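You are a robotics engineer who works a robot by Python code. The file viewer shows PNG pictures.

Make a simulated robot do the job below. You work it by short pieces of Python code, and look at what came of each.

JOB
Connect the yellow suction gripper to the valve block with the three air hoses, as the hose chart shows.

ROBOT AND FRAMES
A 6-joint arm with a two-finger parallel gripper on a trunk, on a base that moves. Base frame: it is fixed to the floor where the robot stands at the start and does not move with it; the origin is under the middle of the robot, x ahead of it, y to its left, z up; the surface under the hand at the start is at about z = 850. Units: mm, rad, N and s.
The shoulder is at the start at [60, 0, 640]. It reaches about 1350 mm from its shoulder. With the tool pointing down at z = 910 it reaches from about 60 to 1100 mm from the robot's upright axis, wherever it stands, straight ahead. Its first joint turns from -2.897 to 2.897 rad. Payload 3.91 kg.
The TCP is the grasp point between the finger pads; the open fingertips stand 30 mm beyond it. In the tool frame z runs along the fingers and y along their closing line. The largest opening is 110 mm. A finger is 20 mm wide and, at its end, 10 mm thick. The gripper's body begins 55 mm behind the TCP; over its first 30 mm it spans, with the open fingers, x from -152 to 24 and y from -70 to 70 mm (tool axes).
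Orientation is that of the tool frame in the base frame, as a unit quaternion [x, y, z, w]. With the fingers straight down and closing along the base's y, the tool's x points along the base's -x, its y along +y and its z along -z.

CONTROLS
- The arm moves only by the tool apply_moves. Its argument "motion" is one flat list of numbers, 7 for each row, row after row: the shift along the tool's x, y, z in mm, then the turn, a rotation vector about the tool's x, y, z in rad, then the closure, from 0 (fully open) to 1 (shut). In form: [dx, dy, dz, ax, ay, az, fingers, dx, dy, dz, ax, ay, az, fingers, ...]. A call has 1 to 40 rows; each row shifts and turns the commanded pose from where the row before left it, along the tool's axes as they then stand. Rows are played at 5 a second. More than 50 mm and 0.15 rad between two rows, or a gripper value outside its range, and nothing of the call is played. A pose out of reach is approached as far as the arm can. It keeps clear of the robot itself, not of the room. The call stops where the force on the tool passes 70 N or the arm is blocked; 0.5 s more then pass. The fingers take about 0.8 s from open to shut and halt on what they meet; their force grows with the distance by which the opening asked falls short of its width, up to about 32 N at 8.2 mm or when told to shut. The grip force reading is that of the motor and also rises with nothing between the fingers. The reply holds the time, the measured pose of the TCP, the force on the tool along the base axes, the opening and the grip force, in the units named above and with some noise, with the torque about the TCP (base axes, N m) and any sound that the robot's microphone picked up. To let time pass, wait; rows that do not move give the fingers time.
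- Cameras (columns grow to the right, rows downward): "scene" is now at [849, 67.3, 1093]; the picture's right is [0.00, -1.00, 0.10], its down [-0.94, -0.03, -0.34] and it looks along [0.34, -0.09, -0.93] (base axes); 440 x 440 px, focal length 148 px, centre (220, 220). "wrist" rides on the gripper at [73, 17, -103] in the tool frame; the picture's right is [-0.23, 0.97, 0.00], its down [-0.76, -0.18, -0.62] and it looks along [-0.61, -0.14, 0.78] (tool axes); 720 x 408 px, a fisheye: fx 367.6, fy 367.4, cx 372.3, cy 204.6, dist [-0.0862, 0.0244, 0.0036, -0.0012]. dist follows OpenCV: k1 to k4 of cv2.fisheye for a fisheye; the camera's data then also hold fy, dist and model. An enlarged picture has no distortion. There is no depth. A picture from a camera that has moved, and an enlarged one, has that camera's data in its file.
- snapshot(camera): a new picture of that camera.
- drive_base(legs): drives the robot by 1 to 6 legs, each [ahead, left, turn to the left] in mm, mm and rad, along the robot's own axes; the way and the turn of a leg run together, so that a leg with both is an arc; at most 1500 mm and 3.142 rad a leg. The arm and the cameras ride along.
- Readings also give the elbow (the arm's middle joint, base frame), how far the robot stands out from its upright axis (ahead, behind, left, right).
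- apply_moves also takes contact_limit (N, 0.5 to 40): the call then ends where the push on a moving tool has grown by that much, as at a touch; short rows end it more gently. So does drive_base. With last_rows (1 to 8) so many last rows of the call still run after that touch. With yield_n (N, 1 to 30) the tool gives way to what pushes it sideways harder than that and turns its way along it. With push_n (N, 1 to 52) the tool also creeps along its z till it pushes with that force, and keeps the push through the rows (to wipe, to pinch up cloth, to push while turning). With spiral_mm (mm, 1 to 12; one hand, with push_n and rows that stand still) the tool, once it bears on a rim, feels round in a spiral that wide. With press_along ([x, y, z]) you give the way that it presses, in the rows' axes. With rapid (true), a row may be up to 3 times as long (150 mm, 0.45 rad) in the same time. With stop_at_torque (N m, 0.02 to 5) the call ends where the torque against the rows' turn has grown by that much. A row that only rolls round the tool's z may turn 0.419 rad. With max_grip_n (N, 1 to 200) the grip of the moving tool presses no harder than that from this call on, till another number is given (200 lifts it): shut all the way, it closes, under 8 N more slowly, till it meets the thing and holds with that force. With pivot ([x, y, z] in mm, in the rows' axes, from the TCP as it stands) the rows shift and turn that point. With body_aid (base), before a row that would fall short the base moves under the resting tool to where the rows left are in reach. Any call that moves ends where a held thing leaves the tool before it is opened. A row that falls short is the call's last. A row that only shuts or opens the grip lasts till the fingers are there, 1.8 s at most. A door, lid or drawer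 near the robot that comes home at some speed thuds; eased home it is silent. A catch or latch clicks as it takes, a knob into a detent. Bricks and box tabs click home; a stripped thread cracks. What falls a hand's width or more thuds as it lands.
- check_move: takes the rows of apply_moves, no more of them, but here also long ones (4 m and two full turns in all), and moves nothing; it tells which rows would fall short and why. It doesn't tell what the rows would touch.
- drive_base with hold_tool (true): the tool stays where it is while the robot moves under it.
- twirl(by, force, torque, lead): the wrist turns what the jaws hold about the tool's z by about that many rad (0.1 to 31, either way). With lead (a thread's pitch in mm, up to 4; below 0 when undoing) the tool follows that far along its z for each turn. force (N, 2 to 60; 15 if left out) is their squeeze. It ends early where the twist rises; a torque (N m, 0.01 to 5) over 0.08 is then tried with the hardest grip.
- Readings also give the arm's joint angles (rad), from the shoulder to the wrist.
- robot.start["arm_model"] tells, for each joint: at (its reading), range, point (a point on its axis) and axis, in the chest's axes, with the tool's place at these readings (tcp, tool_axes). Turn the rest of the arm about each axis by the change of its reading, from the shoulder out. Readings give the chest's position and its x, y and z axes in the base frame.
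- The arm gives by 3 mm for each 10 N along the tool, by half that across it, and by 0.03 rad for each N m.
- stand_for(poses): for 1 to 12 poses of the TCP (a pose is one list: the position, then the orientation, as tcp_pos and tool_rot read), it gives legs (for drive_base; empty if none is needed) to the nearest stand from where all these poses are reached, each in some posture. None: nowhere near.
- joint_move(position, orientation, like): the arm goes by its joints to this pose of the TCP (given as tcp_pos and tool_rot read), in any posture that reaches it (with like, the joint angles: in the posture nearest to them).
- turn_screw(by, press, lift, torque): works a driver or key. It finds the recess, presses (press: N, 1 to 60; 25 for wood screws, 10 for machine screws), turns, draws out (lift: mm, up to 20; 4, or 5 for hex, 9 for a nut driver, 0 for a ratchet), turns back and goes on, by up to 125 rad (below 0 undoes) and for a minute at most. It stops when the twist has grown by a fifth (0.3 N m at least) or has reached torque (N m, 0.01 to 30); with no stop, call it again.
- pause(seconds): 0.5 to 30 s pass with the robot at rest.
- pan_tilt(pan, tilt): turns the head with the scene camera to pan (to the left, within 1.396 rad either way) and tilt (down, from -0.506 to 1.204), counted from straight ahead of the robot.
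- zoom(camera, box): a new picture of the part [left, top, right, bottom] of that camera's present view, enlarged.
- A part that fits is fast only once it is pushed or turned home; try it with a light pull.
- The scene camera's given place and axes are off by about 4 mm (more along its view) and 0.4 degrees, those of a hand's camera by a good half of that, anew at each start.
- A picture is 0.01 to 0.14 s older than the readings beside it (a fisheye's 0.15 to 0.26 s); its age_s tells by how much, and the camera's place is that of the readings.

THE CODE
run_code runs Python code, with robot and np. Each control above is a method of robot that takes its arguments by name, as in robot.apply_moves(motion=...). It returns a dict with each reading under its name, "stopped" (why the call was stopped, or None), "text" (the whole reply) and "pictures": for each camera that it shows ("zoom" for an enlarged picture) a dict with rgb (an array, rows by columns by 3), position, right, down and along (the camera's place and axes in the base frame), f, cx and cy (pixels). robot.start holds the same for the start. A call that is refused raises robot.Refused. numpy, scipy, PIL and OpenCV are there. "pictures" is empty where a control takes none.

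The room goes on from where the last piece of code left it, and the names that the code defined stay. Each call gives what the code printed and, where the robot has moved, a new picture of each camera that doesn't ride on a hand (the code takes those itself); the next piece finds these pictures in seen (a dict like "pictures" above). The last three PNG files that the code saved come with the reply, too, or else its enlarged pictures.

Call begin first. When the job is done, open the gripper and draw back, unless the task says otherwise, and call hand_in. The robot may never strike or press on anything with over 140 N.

Request:
begin()

```text
The code runs in /workdir/runs/start0.
time: 0.0
tcp_pos: [708.1, 73.6, 1039.5]
tool_rot: [0.0, 1.0, 0.0, -0.001]
wrist_force: [0.0, -0.1, 0.4]
wrist_torque: [0.01, 0.0, -0.01]
gripper_width: 109.8
finger_force: 0.0
joint angles: [-0.115, 0.093, 0.0, 1.524, 0.0, 1.524, 0.115]
elbow: [161.8, 11.7, 1226.2]
robot x, y, heading: [-1.5, -1.0, 0.001]
stands out: [863.0, 305.0, 305.0, 305.0]
chest position: [61.1, 0.0, 639.6]
chest axes: [[1.0, 0.0, -0.0035], [0.0, 1.0, -0.0003], [0.0035, 0.0003, 1.0]]
head pan, tilt: [-0.096, -0.351]
at 0 s; pictures: scene
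```

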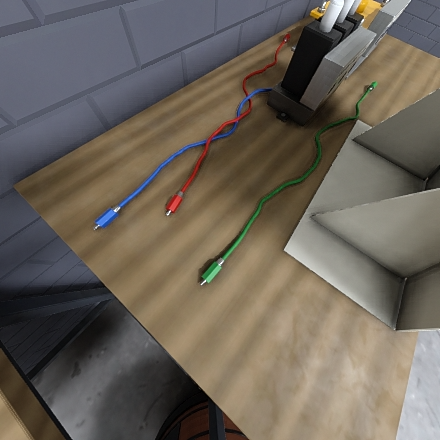

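```python
import json
from PIL import Image
for k,v in robot.start.items():
    if k!='pictures': print(k, v)
for k,v in robot.start['pictures'].items():
    print(k, {a:b for a,b in v.items() if a!='rgb'})
r=robot.snapshot(camera='wrist')
print(r['text'])
p=r['pictures']['wrist']
print({a:b for a,b in p.items() if a!='rgb'})
Image.fromarray(p['rgb']).save('w.png')
r=robot.snapshot(camera='scene')
Image.fromarray(r['pictures']['scene']['rgb']).resize((1100,1100),Image.LANCZOS).save('s.png')
```

```text
stopped None
text time: 0.0
tcp_pos: [708.1, 73.6, 1039.5]
tool_rot: [0.0, 1.0, 0.0, -0.001]
wrist_force: [0.0, -0.1, 0.4]
wrist_torque: [0.01, 0.0, -0.01]
gripper_width: 109.8
finger_force: 0.0
joint angles: [-0.115, 0.093, 0.0, 1.524, 0.0, 1.524, 0.115]
elbow: [161.8, 11.7, 1226.2]
robot x, y, heading: [-1.5, -1.0, 0.001]
stands out: [863.0, 305.0, 305.0, 305.0]
chest position: [61.1, 0.0, 639.6]
chest axes: [[1.0, 0.0, -0.0035], [0.0, 1.0, -0.0003], [0.0035, 0.0003, 1.0]]
head pan, tilt: [-0.096, -0.351]
time 0.0
tcp_pos [708.1, 73.6, 1039.5]
tool_rot [0.0, 1.0, 0.0, -0.001]
wrist_force [0.0, -0.1, 0.4]
wrist_torque [0.01, 0.0, -0.01]
gripper_width 109.8
finger_force 0.0
joint angles [-0.115, 0.093, 0.0, 1.524, 0.0, 1.524, 0.115]
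elbow [161.8, 11.7, 1226.2]
robot x, y, heading [-1.5, -1.0, 0.001]
stands out [863.0, 305.0, 305.0, 305.0]
chest position [61.1, 0.0, 639.6]
chest axes [[1.0, 0.0, -0.0035], [0.0, 1.0, -0.0003], [0.0035, 0.0003, 1.0]]
head pan, tilt [-0.096, -0.351]
arm_model {'at': [-0.11467, 0.09198, 0.0, 1.5235, -0.00035, 1.52385, 0.11449], 'range': [[-2.86234, 2.86234], [-1.46608, 2.05949], [0.0, 0.0], [0.03491, 2.56563], [-2.86234, 2.86234], [-2.00713, 2.00713], [-3.00197, 3.00197]], 'point': [[-1.7, -0.1, -149.3], [-2.2, -0.2, 0.7], [13.4, 1.6, 177.9], [95.6, 11.1, 587.1], [271.3, 31.4, 626.1], [640.6, 73.9, 610.8], [641.0, 73.9, 540.8]], 'axis': [[0.0035, 0.0003, -1.0], [-0.1143, 0.9934, -0.0001], [0.0, 0.0, 0.0], [-0.1143, 0.9934, -0.0001], [0.9926, 0.1142, -0.0412], [-0.1144, 0.9934, -0.0004], [0.0059, 0.0002, -1.0]], 'slides': [False, False, False, False, False, False, False], 'tcp': [641.8, 73.9, 405.8], 'tool_axes': [[-1.0, -0.0001, -0.0059], [-0.0001, 1.0, 0.0002], [0.0059, 0.0002, -1.0]]}
scene {'position': array([ 849. ,   67.3, 1093. ]), 'right': array([ 2.000e-04, -9.954e-01,  9.560e-02]), 'down': array([-0.9392, -0.033 , -0.3418]), 'along': array([ 0.3434, -0.0897, -0.9349]), 'f': 147.5, 'cx': 220.0, 'cy': 220.0, 'age_s': 0.049}
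wrist {'position': array([ 636.2,   91.5, 1142.8]), 'right': array([ 2.281e-01,  9.737e-01, -2.000e-04]), 'down': array([ 0.7619, -0.1784,  0.6227]), 'along': array([ 0.6063, -0.1421, -0.7825]), 'f': 367.6, 'cx': 372.3, 'cy': 204.6, 'fy': 367.4, 'dist': array([-0.0862,  0.0244,  0.0036, -0.0012]), 'model': 'fisheye', 'age_s': 0.184}
taken
{'position': array([ 636.2,   91.5, 1142.8]), 'right': array([ 2.281e-01,  9.737e-01, -2.000e-04]), 'down': array([ 0.7619, -0.1784,  0.6227]), 'along': array([ 0.6063, -0.1421, -0.7825]), 'f': 367.6, 'cx': 372.3, 'cy': 204.6, 'fy': 367.4, 'dist': array([-0.0862,  0.0244,  0.0036, -0.0012]), 'model': 'fisheye', 'age_s': 0.184}
at 0 s; pictures: w.png, s.png
```

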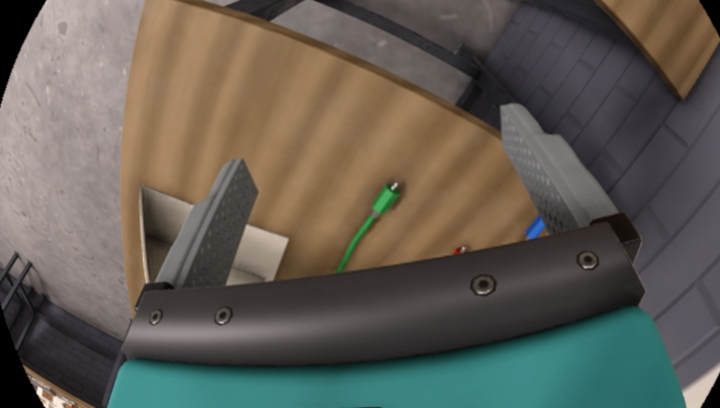

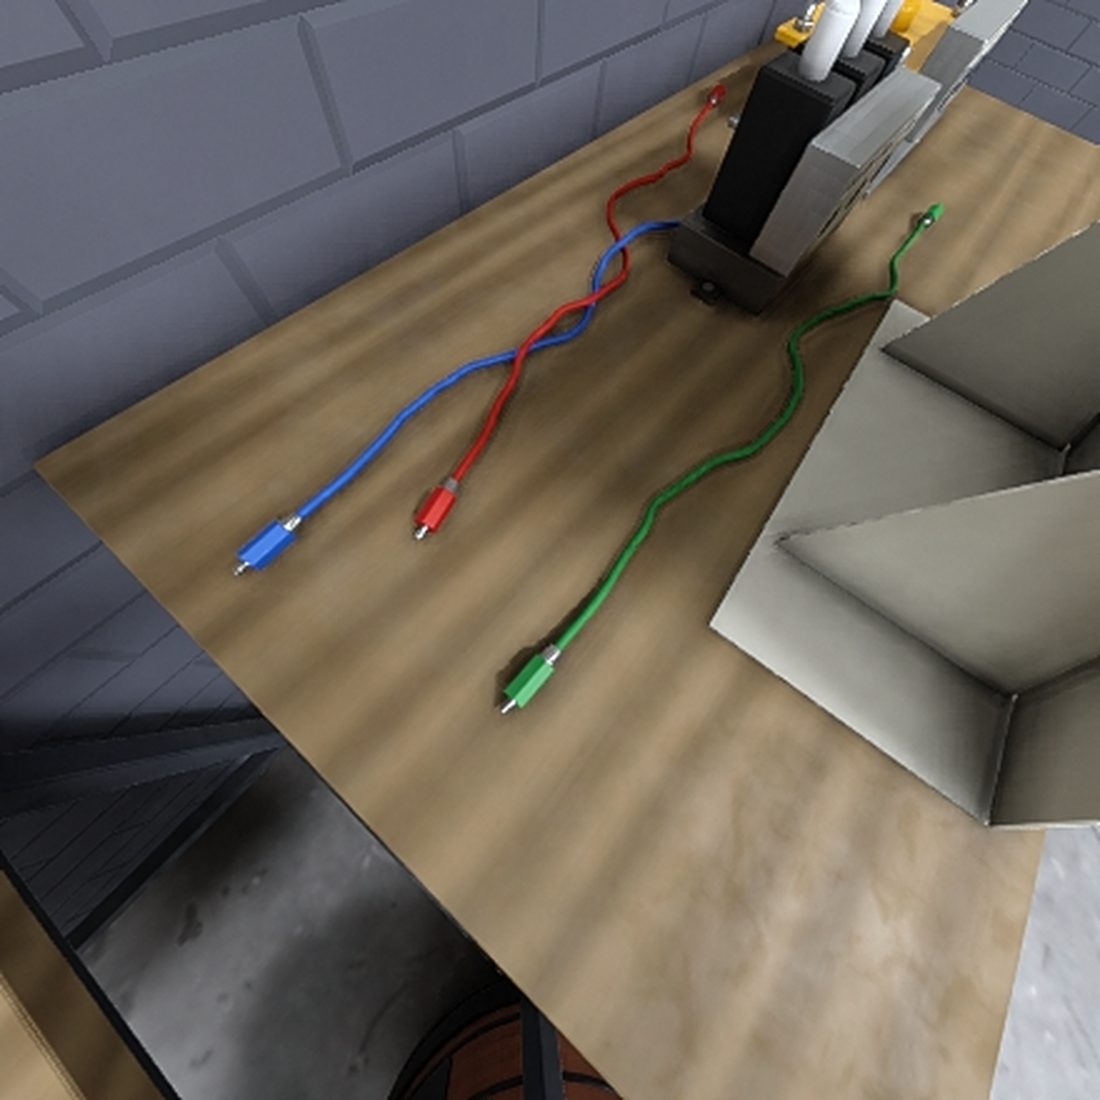

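```python
from scipy.spatial.transform import Rotation as R
import cv2
np.set_printoptions(precision=3,suppress=True,linewidth=150)
state={}
def upd(r):
    state['r']=r; state['p']=np.array(r['tcp_pos'],float); state['R']=R.from_quat(r['tool_rot']); return r
def show(r):
    print({k:r[k] for k in ['time','stopped','tcp_pos','tool_rot','wrist_force','wrist_torque','gripper_width','finger_force'] if k in r})
def cam(p): return {a:b for a,b in p.items() if a!='rgb'}
r=robot.apply_moves(motion=[0,0,-50,0,0,0,0]*2)
upd(r); print(r['text'])
for k,v in r['pictures'].items(): print(k,cam(v))
```

```text
time: 1.8
tcp_pos: [707.9, 74.9, 1142.0]
tool_rot: [0.0, 1.0, 0.0, -0.001]
wrist_force: [0.1, 0.5, 0.8]
wrist_torque: [-0.04, 0.0, -0.01]
gripper_width: 109.8
finger_force: 0.1
joint angles: [-0.115, 0.113, 0.0, 1.312, 0.0, 1.716, 0.115]
elbow: [173.6, 12.0, 1221.9]
joints allow a turn about the tool's z of: [2.793, -2.967]
robot x, y, heading: [-1.5, -1.0, 0.001]
stands out: [861.0, 305.0, 305.0, 305.0]
chest position: [61.1, 0.0, 639.6]
chest axes: [[1.0, 0.0, -0.0035], [0.0, 1.0, -0.0003], [0.0035, 0.0003, 1.0]]
head pan, tilt: [-0.096, -0.351]
at 2 s; pictures: scene
```

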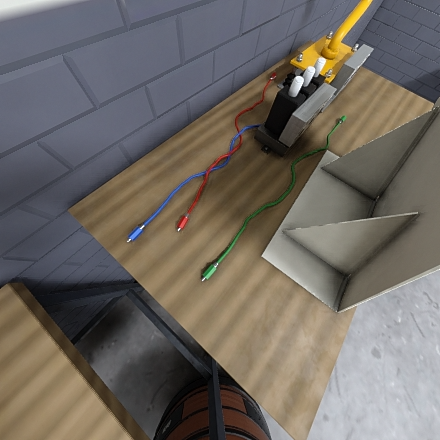

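```python
print(cam(seen['scene']))
def save(p,name,scale=1):
    im=Image.fromarray(p['rgb'])
    if scale!=1: im=im.resize((int(im.width*scale),int(im.height*scale)),Image.LANCZOS)
    im.save(name)
r=robot.pan_tilt(pan=-0.096,tilt=-0.5)
print(r['text']); 
p=robot.snapshot(camera='scene')['pictures']['scene']; print(cam(p)); save(p,'a.png',2)
r=robot.pan_tilt(pan=-0.6,tilt=-0.5)
p=robot.snapshot(camera='scene')['pictures']['scene']; print(cam(p)); save(p,'b.png',2)
r=robot.pan_tilt(pan=0,tilt=0)
p=robot.snapshot(camera='scene')['pictures']['scene']; print(cam(p)); save(p,'c.png',2)
```

```text
{'position': array([ 847.5,   67.3, 1194.1]), 'right': array([ 0.   , -0.995,  0.096]), 'down': array([-0.939, -0.033, -0.341]), 'along': array([ 0.343, -0.09 , -0.935]), 'f': 147.5, 'cx': 220.0, 'cy': 220.0, 'age_s': 0.024}
time: 2.9
tcp_pos: [708.0, 74.9, 1141.9]
tool_rot: [0.0, 1.0, 0.0, -0.001]
wrist_force: [0.0, 0.2, -0.6]
wrist_torque: [-0.03, 0.03, 0.02]
gripper_width: 109.8
finger_force: 0.1
joint angles: [-0.115, 0.113, 0.0, 1.312, 0.0, 1.716, 0.115]
elbow: [173.6, 12.0, 1221.9]
robot x, y, heading: [-1.5, -1.0, 0.001]
stands out: [871.0, 305.0, 305.0, 305.0]
chest position: [61.2, 0.0, 639.6]
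chest axes: [[1.0, 0.0, -0.0035], [0.0, 1.0, -0.0003], [0.0035, 0.0003, 1.0]]
head pan, tilt: [-0.096, -0.499]
{'position': array([ 858.4,   68.1, 1202.8]), 'right': array([ 0.   , -0.995,  0.096]), 'down': array([-0.879, -0.046, -0.475]), 'along': array([ 0.477, -0.084, -0.875]), 'f': 147.5, 'cx': 220.0, 'cy': 220.0, 'age_s': 0.029}
{'position': array([ 858.4,   36.2, 1214.4]), 'right': array([ 0.001, -0.825,  0.565]), 'down': array([-0.878, -0.271, -0.394]), 'along': array([ 0.478, -0.495, -0.725]), 'f': 147.5, 'cx': 220.0, 'cy': 220.0, 'age_s': 0.042}
{'position': array([ 817.6,   74.4, 1179.4]), 'right': array([ 0.   , -1.   ,  0.003]), 'down': array([-1.   , -0.   ,  0.003]), 'along': array([-0.003, -0.003, -1.   ]), 'f': 147.5, 'cx': 220.0, 'cy': 220.0, 'age_s': 0.048}
at 6 s; pictures: scene, a.png, b.png, c.png
```

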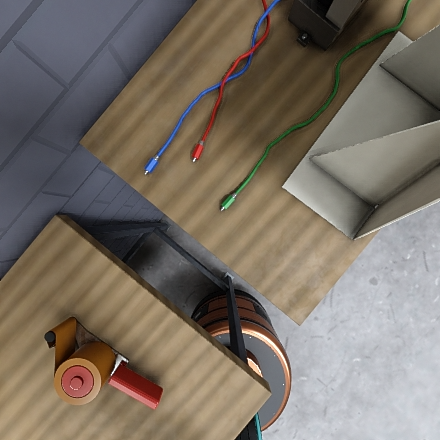

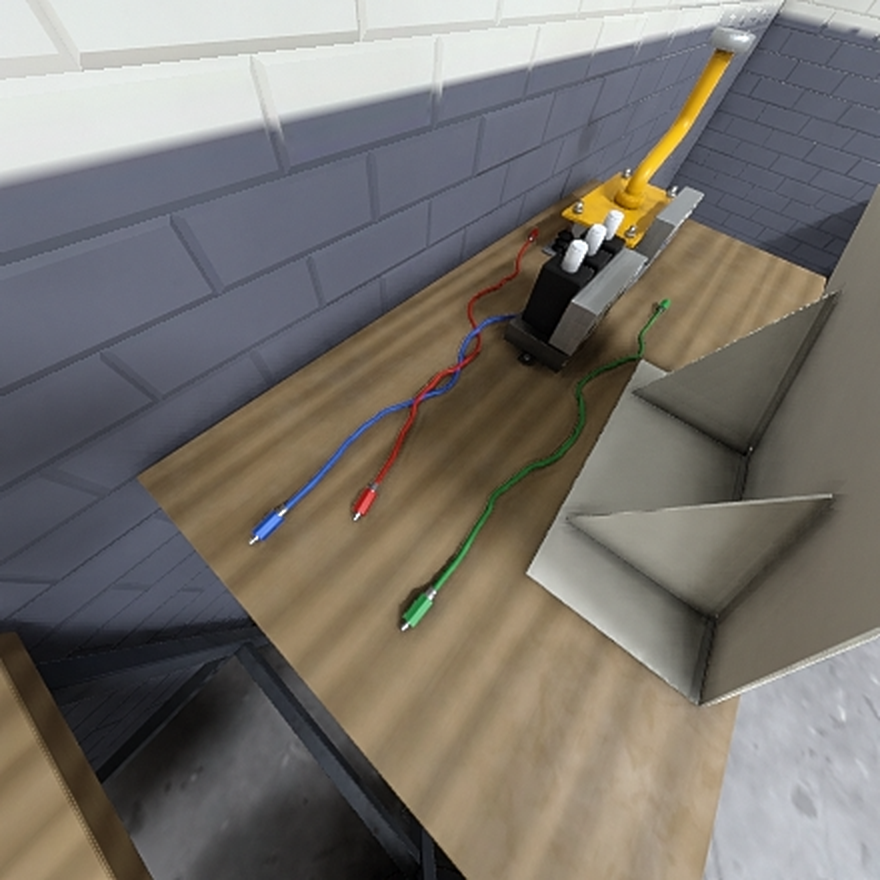

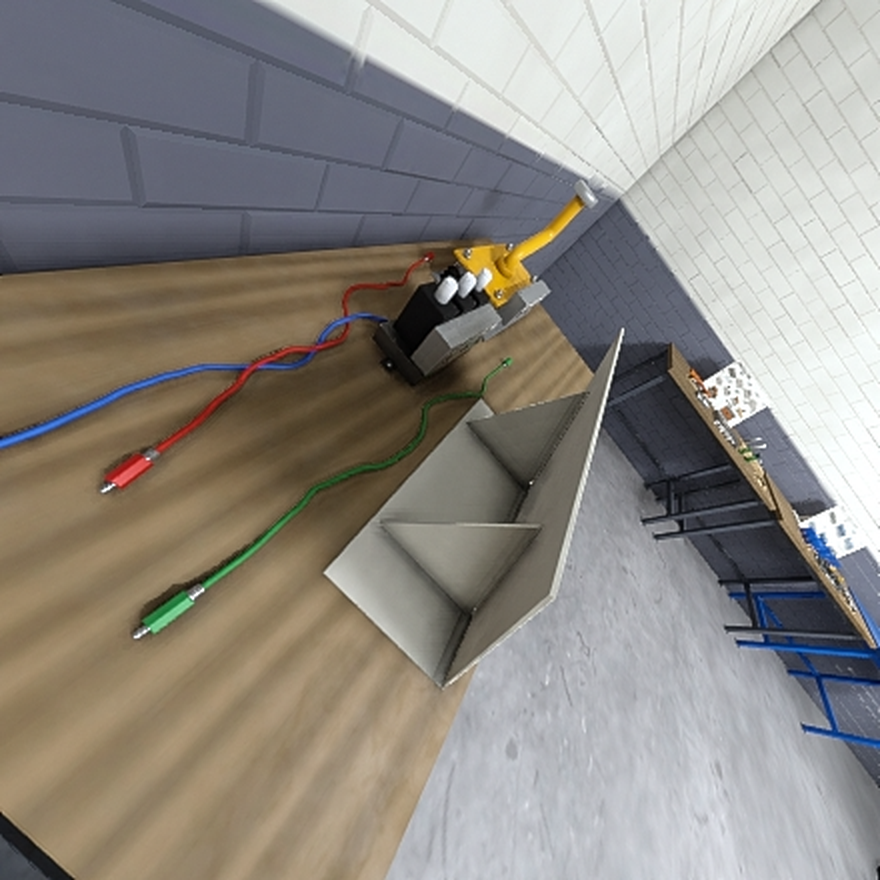

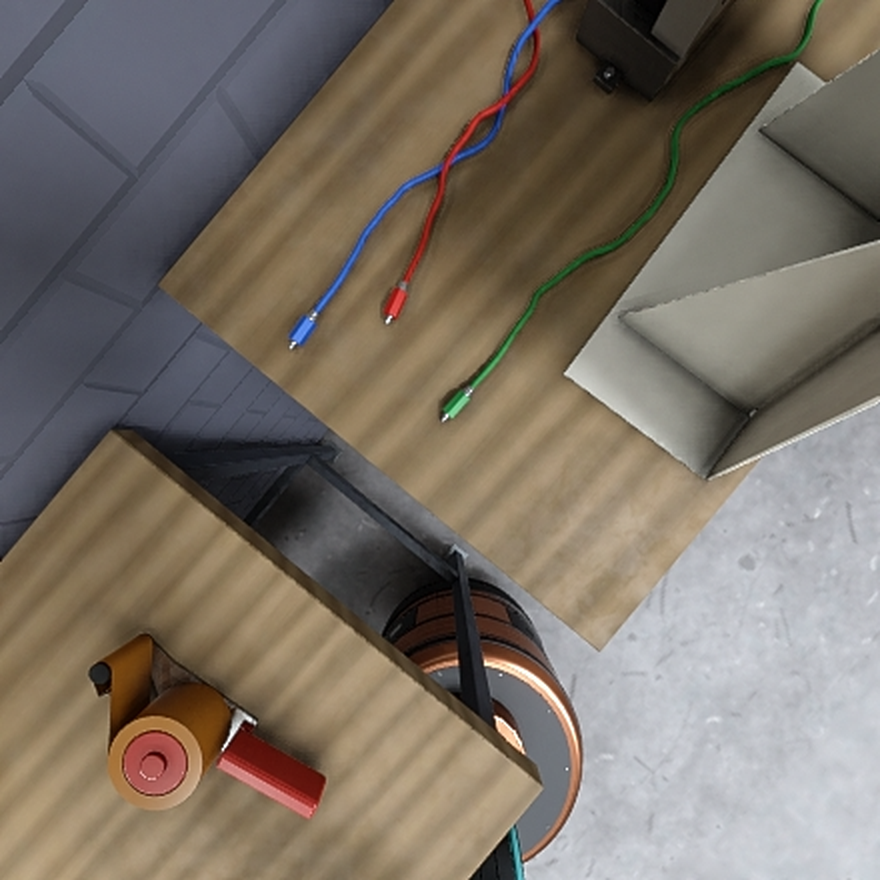

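```python
def ray(p,u,v):
    if p.get('model')=='fisheye':
        K=np.array([[p['f'],0,p['cx']],[0,p['fy'],p['cy']],[0,0,1]])
        xy=cv2.fisheye.undistortPoints(np.array([[[u,v]]],float),K,np.array(p['dist'],float))[0,0]
    else: xy=((u-p['cx'])/p['f'],(v-p['cy'])/p['f'])
    d=xy[0]*np.array(p['right'])+xy[1]*np.array(p['down'])+np.array(p['along'])
    return np.array(p['position'],float),d/np.linalg.norm(d)
def onz(p,u,v,z):
    o,d=ray(p,u,v); return o+d*(z-o[2])/d[2]
def proj(p,X):
    X=np.atleast_2d(np.array(X,float))-p['position']
    c=np.stack([X@p['right'],X@p['down'],X@p['along']],1)
    if p.get('model')=='fisheye':
        r=np.hypot(c[:,0],c[:,1])+1e-9; th=np.arctan2(r,c[:,2]); k=p['dist']
        td=th*(1+k[0]*th**2+k[1]*th**4+k[2]*th**6+k[3]*th**8)
        return np.stack([p['cx']+p['f']*td*c[:,0]/r,p['cy']+p['fy']*td*c[:,1]/r],1)
    return np.stack([p['cx']+p['f']*c[:,0]/c[:,2],p['cy']+p['f']*c[:,1]/c[:,2]],1)
def tri(obs):
    A=np.zeros((3,3));b=np.zeros(3);rs=[]
    for p,u,v in obs:
        o,d=ray(p,u,v);M=np.eye(3)-np.outer(d,d);A+=M;b+=M@o;rs.append((o,M))
    X=np.linalg.solve(A,b)
    return X,[round(float(np.linalg.norm(M@(X-o))),2) for o,M in rs]
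pc=p
for n,(u,v) in dict(corner_back=(160,286),corner_front=(599,651),backedge=(392,0),frontedge=(756,462),t2a=(113,430),t2b=(540,787),t2c=(470,880),boardA=(565,374),boardB=(709,478),boardC=(800,62),blue=(302,330),red=(396,303),green=(457,404)).items():
    print(n,onz(pc,u/2,v/2,850))
r=robot.pan_tilt(pan=-1.0,tilt=0.0)
p=robot.snapshot(camera='scene')['pictures']['scene']; print(cam(p)); save(p,'a.png',2); pa=p
r=robot.pan_tilt(pan=-0.9,tilt=0.7)
p=robot.snapshot(camera='scene')['pictures']['scene']; print(cam(p)); save(p,'b.png',2); pb=p
r=robot.pan_tilt(pan=0,tilt=0.7)
p=robot.snapshot(camera='scene')['pictures']['scene']; print(cam(p)); save(p,'c.png',2); pd=p
print(r['text'])
```

```text
corner_back [988.06 385.04 850.  ]
corner_front [ 580.433 -104.592  850.   ]
backedge [1306.052  126.972  850.   ]
frontedge [ 792.171 -280.362  850.   ]
t2a [827.876 437.599 850.   ]
t2b [427.834 -38.588 850.   ]
t2c [323.498  39.858 850.   ]
boardA [890.526 -66.102 850.   ]
boardB [ 774.259 -227.642  850.   ]
boardC [1238.882 -328.382  850.   ]
blue [939.327 227.32  850.   ]
red [969.512 122.615 850.   ]
green [856.97   54.568 850.   ]
{'position': array([ 817.7,   -2.1, 1221.3]), 'right': array([ 0.002, -0.541,  0.841]), 'down': array([-1.   ,  0.   ,  0.002]), 'along': array([-0.002, -0.841, -0.541]), 'f': 147.5, 'cx': 220.0, 'cy': 220.0, 'age_s': 0.025}
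{'position': array([ 753. ,    7.3, 1217.5]), 'right': array([ 0.002, -0.62 ,  0.784]), 'down': array([-0.764,  0.505,  0.401]), 'along': array([-0.645, -0.6  , -0.473]), 'f': 147.5, 'cx': 220.0, 'cy': 220.0, 'age_s': 0.035}
{'position': array([ 753. ,   13.9, 1210.1]), 'right': array([ 0.002, -0.707,  0.707]), 'down': array([-0.763,  0.456,  0.458]), 'along': array([-0.646, -0.541, -0.539]), 'f': 147.5, 'cx': 220.0, 'cy': 220.0, 'age_s': 0.02}
time: 9.9
tcp_pos: [708.0, 74.9, 1141.9]
tool_rot: [0.0, 1.0, 0.0, -0.001]
wrist_force: [-0.3, -0.3, -0.1]
wrist_torque: [-0.01, -0.01, 0.01]
gripper_width: 109.8
finger_force: 0.1
joint angles: [-0.115, 0.113, 0.0, 1.312, 0.0, 1.716, 0.115]
elbow: [173.6, 12.0, 1221.9]
robot x, y, heading: [-1.5, -1.0, 0.001]
stands out: [812.0, 305.0, 305.0, 305.0]
chest position: [61.1, 0.0, 639.6]
chest axes: [[1.0, 0.0, -0.0035], [0.0, 1.0, -0.0003], [0.0035, 0.0003, 1.0]]
head pan, tilt: [-0.785, 0.7]
cut short: leg 1
at 10 s; pictures: scene, a.png, b.png, c.png
```

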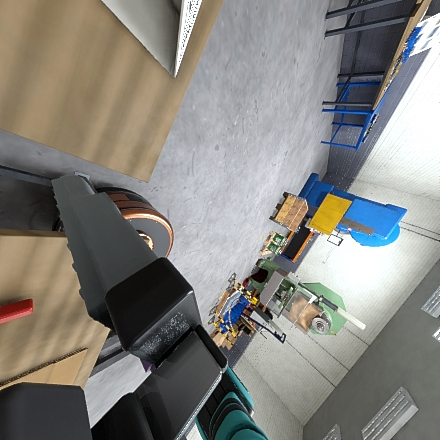

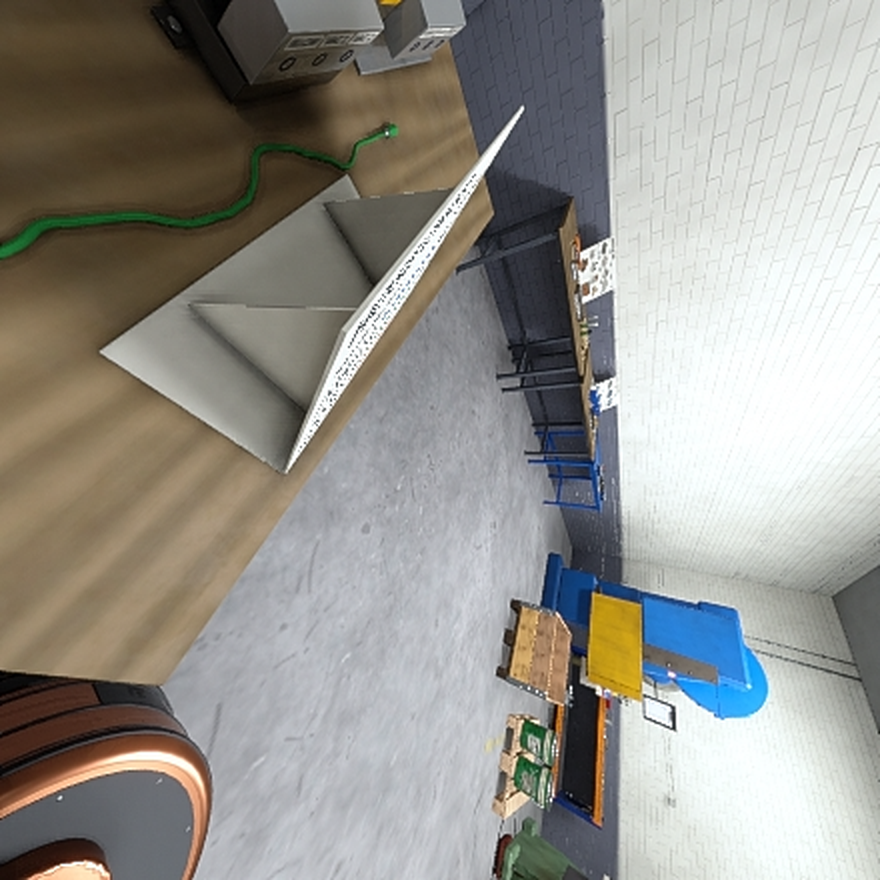

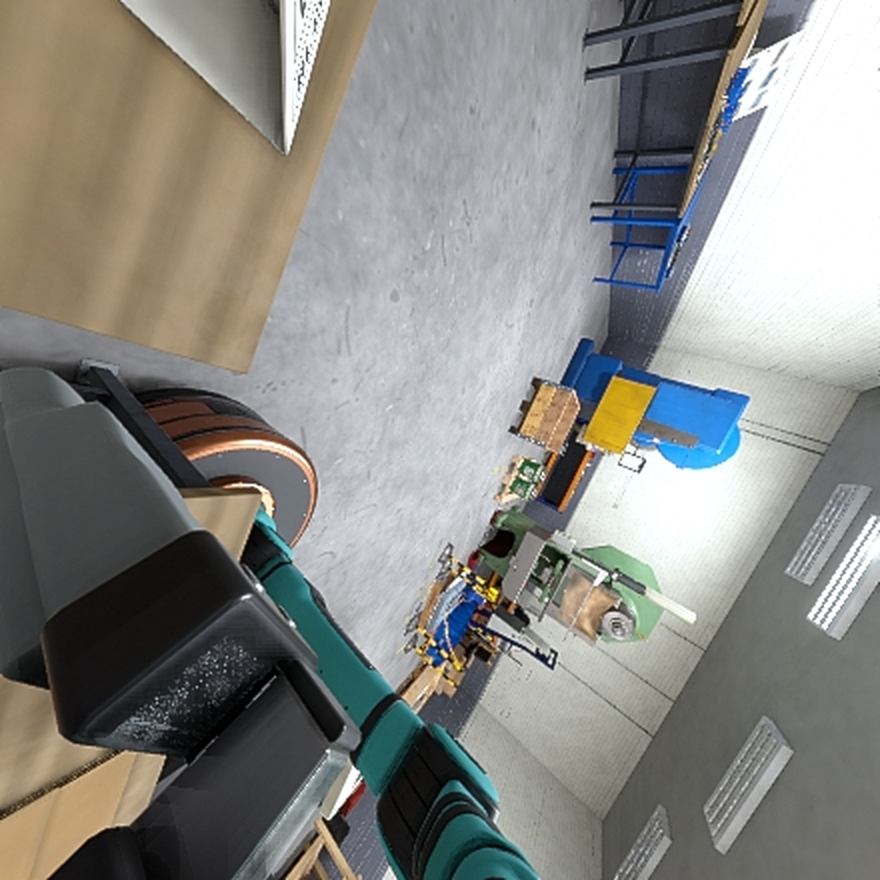

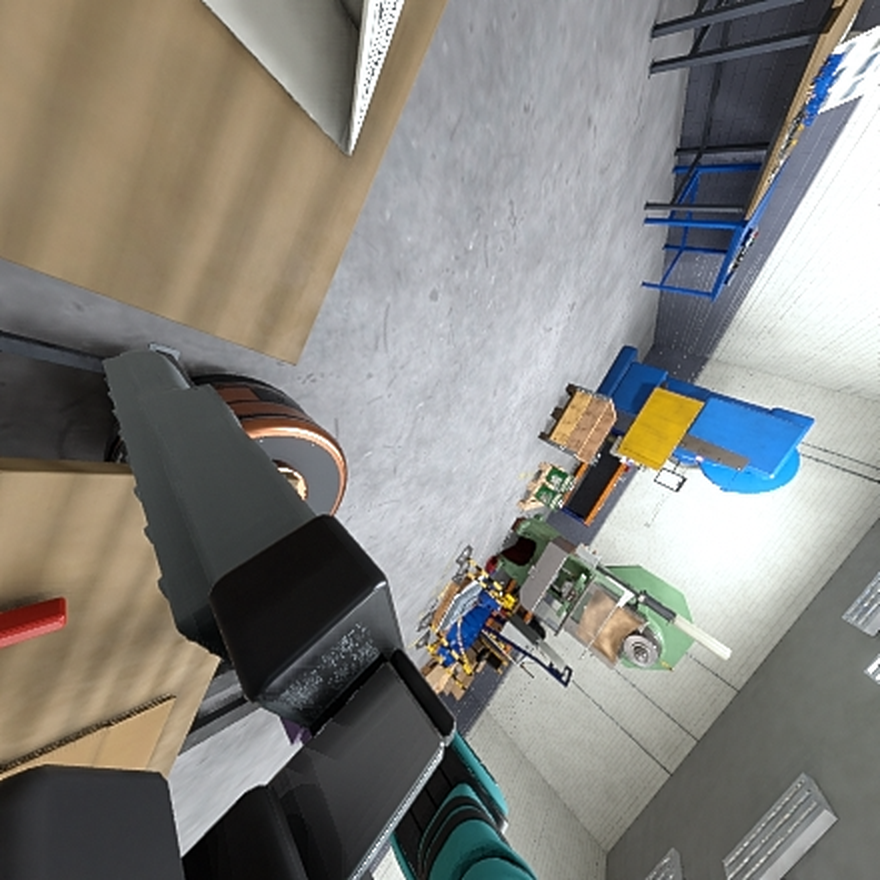

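```python
r=robot.pan_tilt(pan=-0.785,tilt=0.0); r=robot.pan_tilt(pan=0,tilt=0.0); upd(r); print(r['text'][-80:])
O=np.array([580.,-105.,0]); ang=np.radians(-39.7)
U=np.array([np.cos(ang),np.sin(ang),0]);V=np.array([-np.sin(ang),np.cos(ang),0]);Z=np.array([0,0,1.])
B=np.stack([U,V,Z],1)
def W(u,v=None,z=None):
    if v is None: u,v,z=u
    return O+B@np.array([u,v,z],float)
def Bn(X): return B.T@(np.array(X,float)-O)
cmd={'p':state['p'].copy(),'R':state['R'],'g':0.0}
def rows_to(p0,R0,p1,R1,g,step=45,rstep=0.13,nmin=1):
    rv=(R0.inv()*R1).as_rotvec()
    n=max(nmin,int(np.ceil(np.linalg.norm(p1-p0)/step)),int(np.ceil(np.linalg.norm(rv)/rstep)))
    rows=[];Rc=R0
    for i in range(n):
        d=Rc.inv().apply((p1-p0)/n)
        rows.append(list(d)+list(rv/n)+[g]); Rc=Rc*R.from_rotvec(rv/n)
    return rows
def play(rows,**kw):
    r=None
    for i in range(0,len(rows),40):
        r=robot.apply_moves(motion=[float(x) for row in rows[i:i+40] for x in row],**kw); upd(r)
        if r['stopped']: print('STOPPED',r['stopped']); break
    return r
def goto(p1,R1=None,g=None,step=45,rstep=0.13,**kw):
    if R1 is None: R1=state['R']
    if g is None: g=cmd['g']
    cmd['g']=g
    return play(rows_to(state['p'],state['R'],np.array(p1,float),R1,g,step,rstep),**kw)
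r=goto([600,0,1350]); show(r)
r=robot.drive_base(legs=[[-130,-160,0]]); upd(r); print(r['text'])
```

```text
0035], [0.0, 1.0, -0.0003], [0.0035, 0.0003, 1.0]]
head pan, tilt: [-0.002, 0.0]
{'time': 14.4, 'stopped': None, 'tcp_pos': [623.7, 15.9, 1299.1], 'tool_rot': [0.0, 1.0, 0.001, 0.005], 'wrist_force': [-0.9, -0.5, -0.7], 'wrist_torque': [0.02, 0.02, 0.01], 'gripper_width': 109.8, 'finger_force': 0.0}
time: 16.3
tcp_pos: [495.3, -142.8, 1299.7]
tool_rot: [0.0, 1.0, 0.001, 0.005]
wrist_force: [0.2, -0.2, 0.1]
wrist_torque: [-0.02, -0.01, -0.03]
gripper_width: 109.8
finger_force: 0.2
joint angles: [-0.028, 0.066, 0.0, 1.056, 0.002, 2.007, 0.03]
elbow: [14.5, -158.7, 1228.9]
robot x, y, heading: [-124.7, -163.3, -0.004]
stands out: [750.0, 305.0, 305.0, 305.0]
chest position: [-67.3, -160.0, 639.6]
chest axes: [[1.0, 0.0, -0.003], [0.0, 1.0, 0.0], [0.003, 0.0, 1.0]]
head pan, tilt: [-0.002, 0.0]
at 16 s; pictures: scene
```

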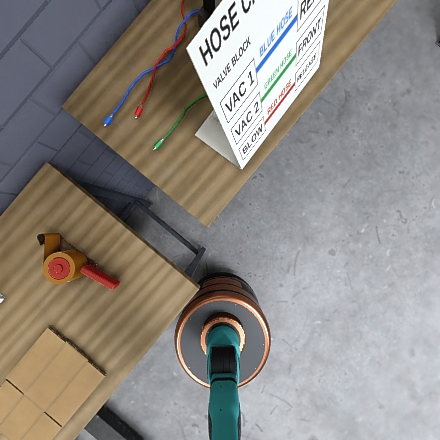

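```python
r=robot.drive_base(legs=[[0,0,-0.69],[900,0,0]]); upd(r); print(r['text'])
print([k for k in r.keys()])
```

```text
time: 22.9
tcp_pos: [1060.2, -1119.4, 1300.0]
tool_rot: [0.338, 0.941, -0.001, 0.005]
wrist_force: [-0.2, -0.3, -0.5]
wrist_torque: [0.0, 0.01, 0.01]
gripper_width: 109.8
finger_force: 0.0
joint angles: [-0.03, 0.065, 0.0, 1.056, 0.002, 2.007, 0.03]
elbow: [683.3, -825.9, 1229.7]
robot x, y, heading: [568.9, -738.3, -0.687]
stands out: [750.0, 305.0, 305.0, 305.0]
chest position: [615.2, -775.4, 638.7]
chest axes: [[0.7711, -0.6367, -0.003], [0.6367, 0.7711, -0.0001], [0.0023, -0.0018, 1.0]]
head pan, tilt: [-0.002, 0.0]
['stopped', 'text', 'time', 'tcp_pos', 'tool_rot', 'wrist_force', 'wrist_torque', 'gripper_width', 'finger_force', 'joint angles', 'elbow', 'robot x, y, heading', 'stands out', 'chest position', 'chest axes', 'head pan, tilt', 'pictures']
at 23 s; pictures: scene
```

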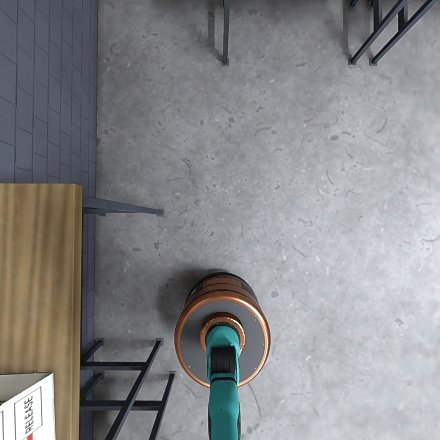

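```python
p=seen['scene']; print(Bn(onz(p,81,184,850)), Bn(onz(p,79,430,850)))
def base(): 
    return np.array(state['r']['robot x, y, heading'],float)
b=base(); h=np.array([np.cos(b[2]),np.sin(b[2]),0])
print(Bn([b[0],b[1],0]))
r=goto(np.array([b[0],b[1],1290])+h*380); show(r)
r=robot.drive_base(legs=[[0,0,np.pi/2-0.006]]); upd(r); print(r['text'])
r=robot.pan_tilt(pan=0,tilt=-0.5)
p=robot.snapshot(camera='scene')['pictures']['scene']; print(cam(p)); save(p,'a.png',2); p1=p
```

```text
[1251.31   -10.199  850.   ] [442.034 -13.42  850.   ]
[ 395.991 -494.351    0.   ]
{'time': 24.9, 'stopped': None, 'tcp_pos': [863.8, -979.6, 1289.6], 'tool_rot': [0.338, 0.941, -0.001, 0.006], 'wrist_force': [-0.2, 0.4, 0.0], 'wrist_torque': [0.01, 0.01, 0.02], 'gripper_width': 109.8, 'finger_force': 0.0}
time: 28.9
tcp_pos: [815.2, -443.2, 1290.1]
tool_rot: [-0.421, 0.907, 0.003, 0.005]
wrist_force: [-0.6, 0.2, 0.2]
wrist_torque: [-0.03, 0.0, -0.01]
gripper_width: 109.8
finger_force: 0.0
joint angles: [0.002, -0.339, 0.0, 1.456, 0.002, 2.011, 0.0]
elbow: [508.3, -805.0, 1215.4]
robot x, y, heading: [568.3, -737.6, 0.87]
stands out: [509.0, 305.0, 305.0, 305.0]
chest position: [607.3, -689.7, 638.8]
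chest axes: [[0.6448, 0.7644, -0.0011], [-0.7644, 0.6448, -0.0001], [0.0007, 0.0009, 1.0]]
head pan, tilt: [-0.002, 0.0]
{'position': array([ 913.1, -329.4, 1353.1]), 'right': array([ 0.763, -0.646, -0.001]), 'down': array([-0.564, -0.666, -0.488]), 'along': array([ 0.314,  0.373, -0.873]), 'f': 147.5, 'cx': 220.0, 'cy': 220.0, 'age_s': 0.024}
at 30 s; pictures: scene, a.png
```

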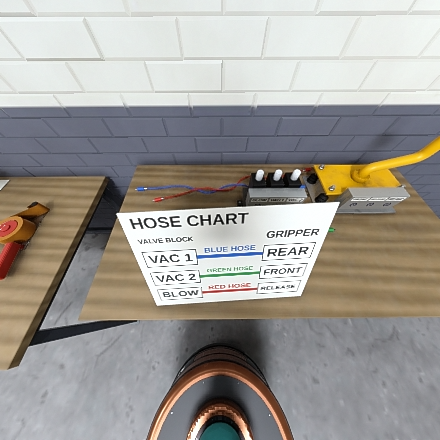

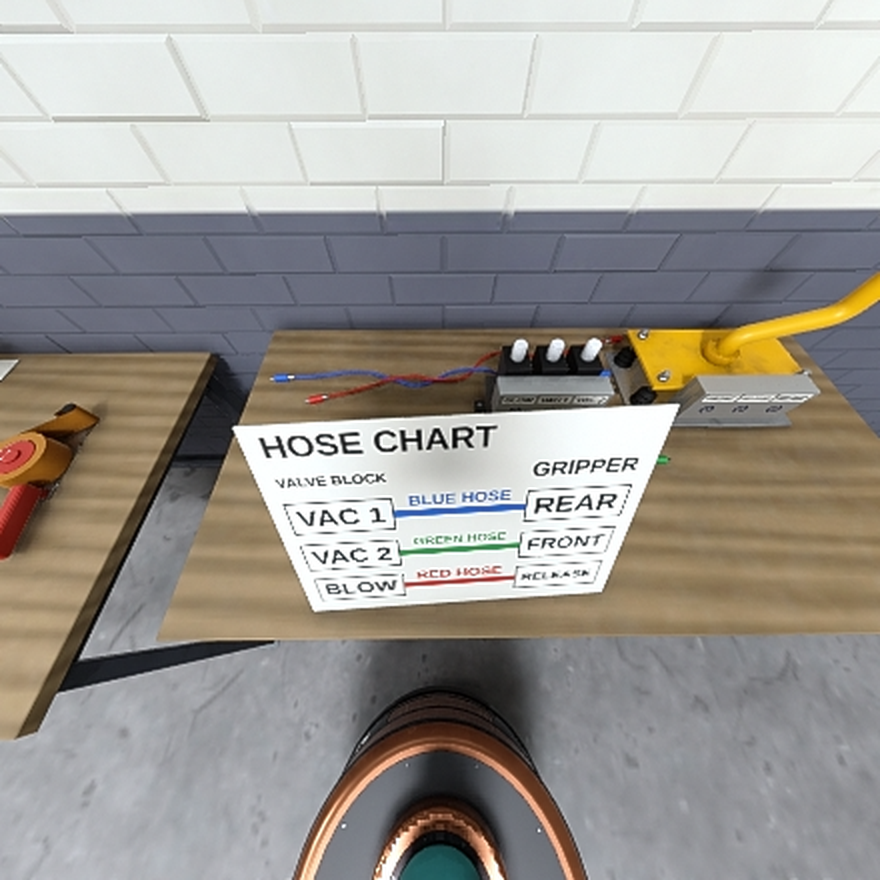

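```python
def zoom(box,name=None,camera='scene',scale=1):
    r=robot.zoom(camera=camera,box=[float(x) for x in box]); p=r['pictures']['zoom']
    if name: save(p,name,scale)
    return p
z1=zoom([110,130,350,370],'a.png'); print(z1['rgb'].shape,cam(z1))
z2=zoom([230,140,330,240],'b.png')
r=robot.drive_base(legs=[[0,-380,0]]); upd(r); print(r['text'])
p2=robot.snapshot(camera='scene')['pictures']['scene']; save(p2,'c.png',2)
```

```text
(440, 440, 3) {'position': array([ 913.1, -329.4, 1353.1]), 'right': array([ 0.763, -0.646, -0.001]), 'down': array([-0.564, -0.666, -0.488]), 'along': array([ 0.314,  0.373, -0.873]), 'f': 270.3, 'cx': 201.7, 'cy': 165.0, 'age_s': 0.024}
time: 32.7
tcp_pos: [1109.0, -689.2, 1288.7]
tool_rot: [-0.422, 0.907, 0.003, 0.005]
wrist_force: [0.9, 0.2, 0.1]
wrist_torque: [-0.02, 0.0, -0.01]
gripper_width: 109.8
finger_force: 0.2
joint angles: [0.002, -0.339, 0.0, 1.456, 0.003, 2.011, 0.0]
elbow: [800.3, -1053.3, 1216.3]
robot x, y, heading: [860.5, -980.4, 0.873]
stands out: [545.0, 305.0, 305.0, 305.0]
chest position: [900.6, -937.0, 639.1]
chest axes: [[0.6439, 0.7651, -0.0011], [-0.7651, 0.6439, -0.0004], [0.0004, 0.0011, 1.0]]
head pan, tilt: [-0.002, -0.497]
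at 33 s; pictures: scene, a.png, b.png, c.png
```

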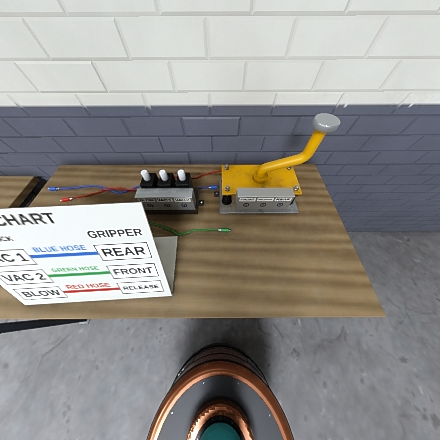

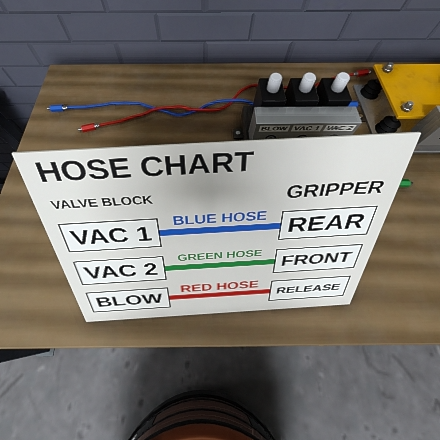

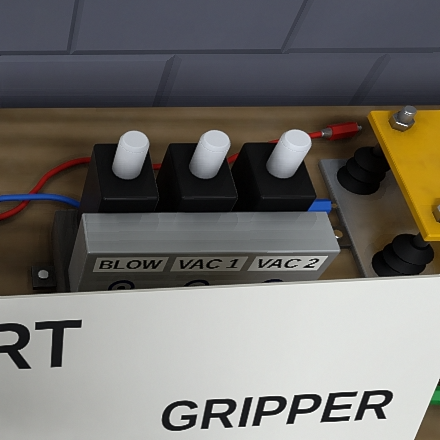

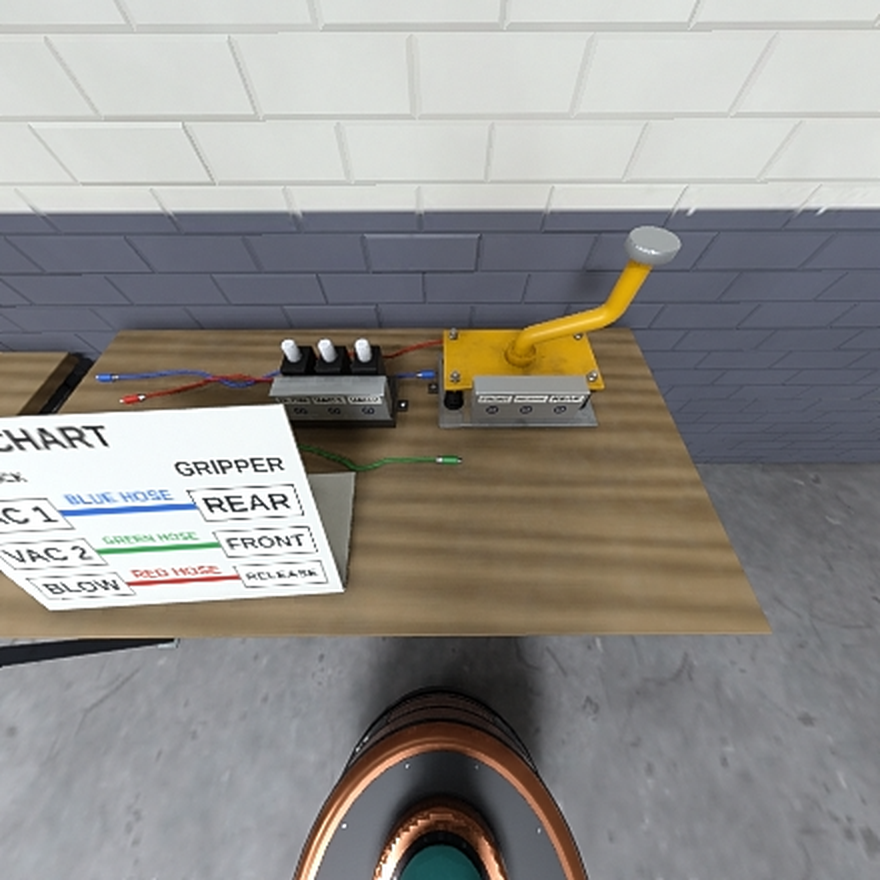

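```python
z3=zoom([128,158,208,238],'a.png',scale=2)
z4=zoom([222,158,302,238],'b.png',scale=2)
z5=zoom([180,160,260,240],'c.png',scale=2)
```

```text
at 33 s; pictures: a.png, b.png, c.png
```

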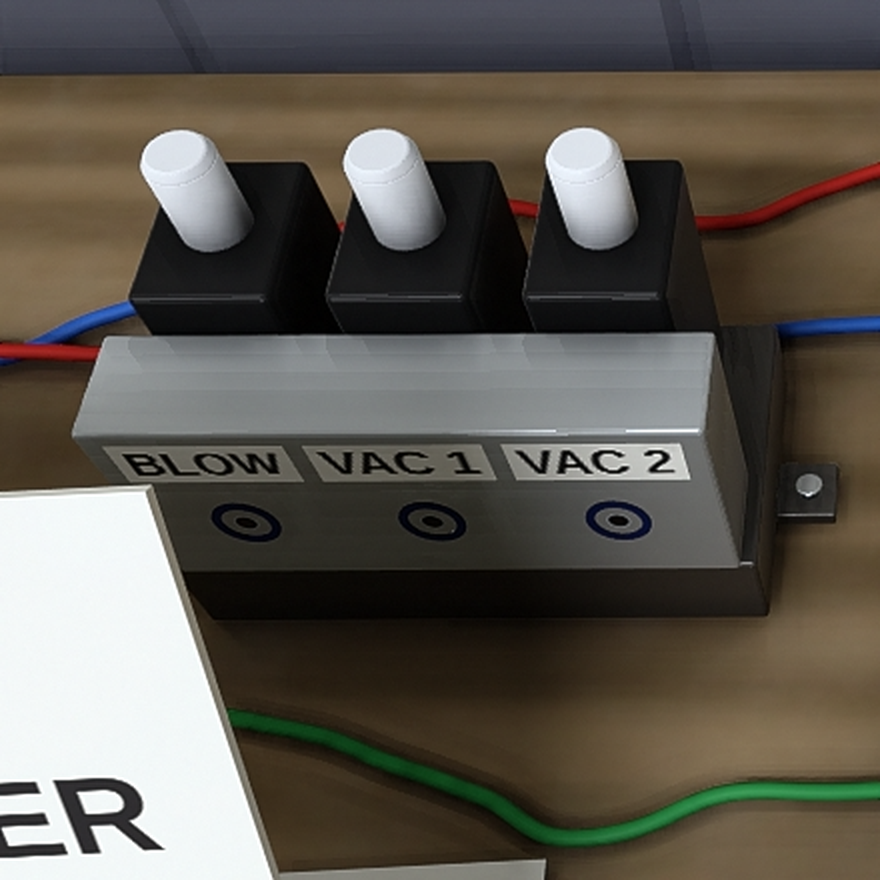

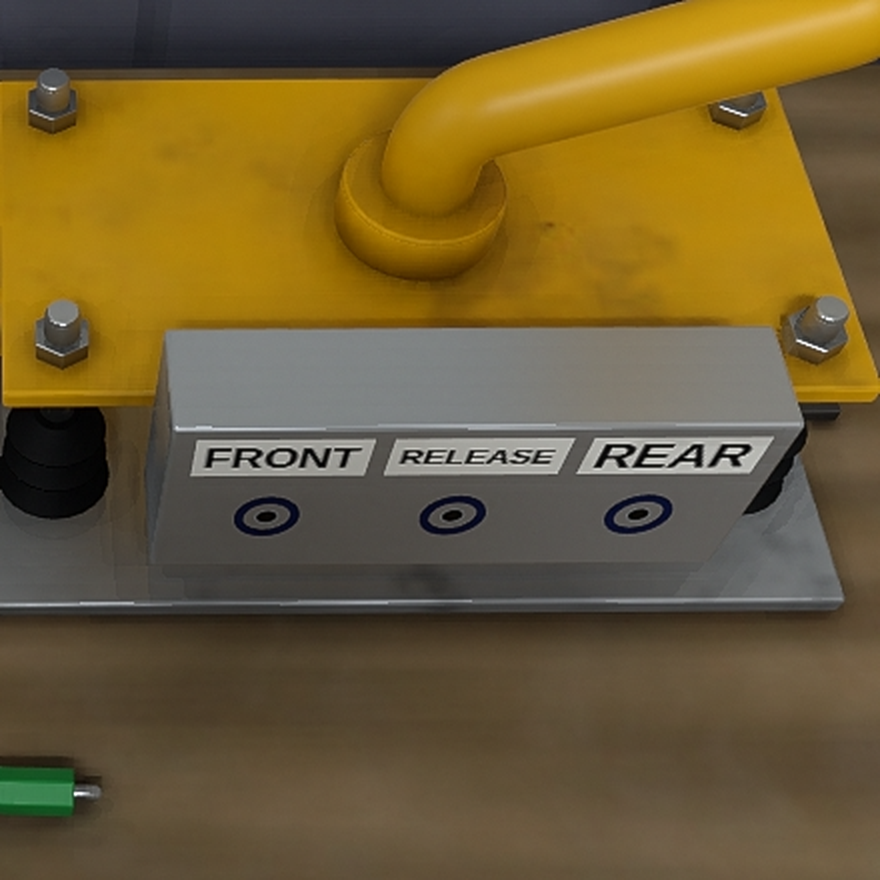

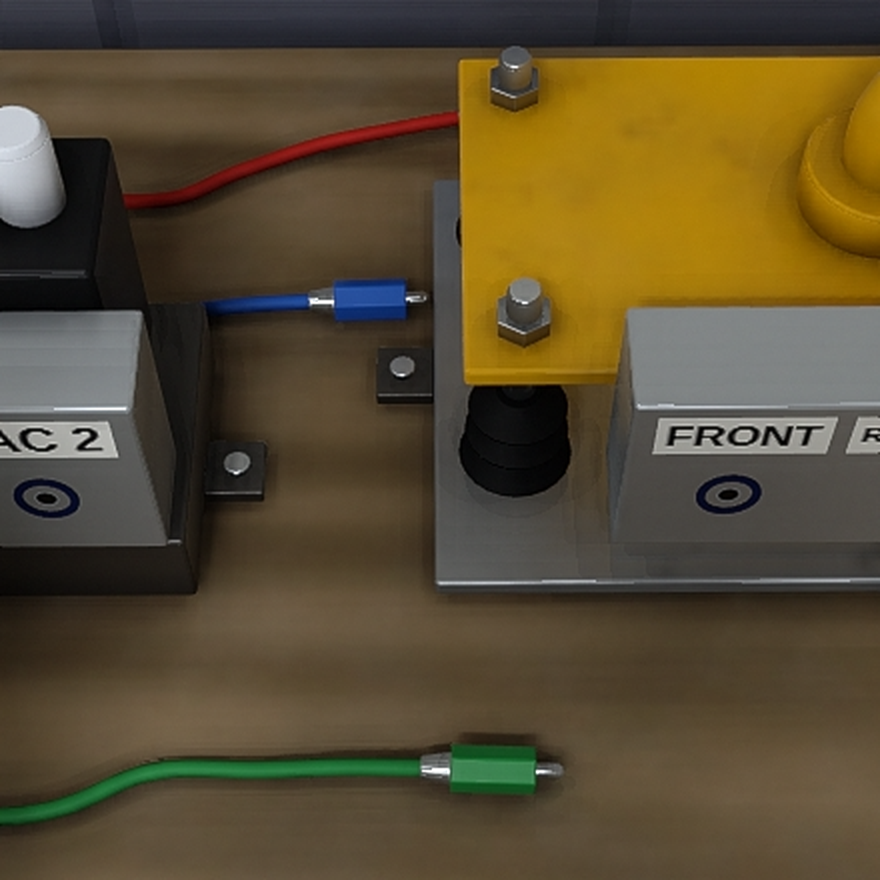

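```python
pA={'position':np.array([858.4,68.1,1202.8]),'right':np.array([0,-0.995,0.096]),'down':np.array([-0.879,-0.046,-0.475]),'along':np.array([0.477,-0.084,-0.875]),'f':147.5,'cx':220,'cy':220}
X,e=tri([(pA,733/2,38/2),(p2,652/2,241/2)]); print('handle',Bn(X),e)
X,e=tri([(p1,678/2,404/2),(p2,284/2,405/2),(pa,523/2,106/2)]); print('board TR',Bn(X),e)
X,e=tri([(p1,233/2,426/2),(pa,345/2,331/2)]); print('board TL',Bn(X),e)
X,e=tri([(p1,603/2,591/2),(p2,343/2,592/2)]); print('board BR',Bn(X),e)
X,e=tri([(p1,314/2,611/2),(p2,49/2,610/2),(pa,288/2,472/2)]); print('board BL',Bn(X),e)
X,e=tri([(z2,295,140),(z3,583/2,153/2)]); print('silencer3',Bn(X),e)
X,e=tri([(z2,134,141),(z3,177/2,154/2)]); print('silencer1',Bn(X),e)
X,e=tri([(z2,339,251),(z3,705/2,430/2)]); print('block top front R',Bn(X),e)
X,e=tri([(z2,85,253),(z3,73/2,436/2)]); print('block top front L',Bn(X),e)
print(Bn(state['p']),Bn([*base()[:2],0]))
```

```text
handle [1065.194  457.388 1138.189] [1.37, 1.37]
board TR [ 630.835  211.836 1117.446] [3.75, 3.53, 4.9]
board TL [ 206.458  192.499 1116.649] [3.23, 3.23]
board BR [637.886  55.258 867.749] [0.49, 0.49]
board BL [217.118  37.333 860.21 ] [3.15, 3.88, 6.59]
silencer3 [ 654.803  411.031 1008.676] [0.18, 0.18]
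silencer1 [ 534.642  410.448 1009.597] [0.29, 0.29]
block top front R [689.682 341.744 964.512] [0.26, 0.26]
block top front L [499.019 342.425 963.204] [0.07, 0.07]
[ 780.181 -111.575 1288.7  ] [ 774.994 -494.358    0.   ]
at 33 s; pictures: none, as the robot has not moved
```

```python
def toolR(zdir,xdir):
    z=np.array(zdir,float);z/=np.linalg.norm(z);x=np.array(xdir,float);x=x-z*(x@z);x/=np.linalg.norm(x)
    return R.from_matrix(np.stack([x,np.cross(z,x),z],1))
Rdown=toolR(-Z,-V)
robot.pan_tilt(pan=0,tilt=0)
r=goto(W(780,250,1260),Rdown); show(r)
t1=robot.snapshot(camera='scene')['pictures']['scene']; print(Bn(t1['position']))
r=goto(W(560,250,1260),Rdown); show(r)
t2=robot.snapshot(camera='scene')['pictures']['scene']; print(Bn(t2['position']))
t2z=zoom([120,120,320,320])
r=goto(W(300,250,1250),Rdown); show(r)
t3=robot.snapshot(camera='scene')['pictures']['scene']; print(Bn(t3['position']))
save(t1,'a.png',2);save(t2,'b.png',2);save(t3,'c.png',2)
```

```text
{'time': 36.6, 'stopped': None, 'tcp_pos': [1339.5, -411.5, 1262.1], 'tool_rot': [-0.425, 0.905, 0.001, -0.001], 'wrist_force': [1.3, 0.8, 0.0], 'wrist_torque': [0.01, 0.0, 0.0], 'gripper_width': 109.8, 'finger_force': 0.0}
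[ 779.678  359.154 1300.6  ]
{'time': 38.3, 'stopped': None, 'tcp_pos': [1168.7, -269.2, 1258.2], 'tool_rot': [-0.425, 0.905, 0.004, 0.006], 'wrist_force': [-0.4, 1.2, 0.4], 'wrist_torque': [0.0, 0.0, -0.01], 'gripper_width': 109.8, 'finger_force': 0.0}
[ 558.891  359.113 1297.2  ]
{'time': 39.4, 'stopped': None, 'tcp_pos': [1170.0, -270.5, 1256.6], 'tool_rot': [-0.425, 0.905, 0.005, 0.004], 'wrist_force': [0.1, -0.1, 0.0], 'wrist_torque': [-0.04, 0.0, 0.04], 'gripper_width': 109.8, 'finger_force': 0.0}
[ 560.004  358.868 1297.2  ]
at 39 s; pictures: scene, a.png, b.png, c.png
```

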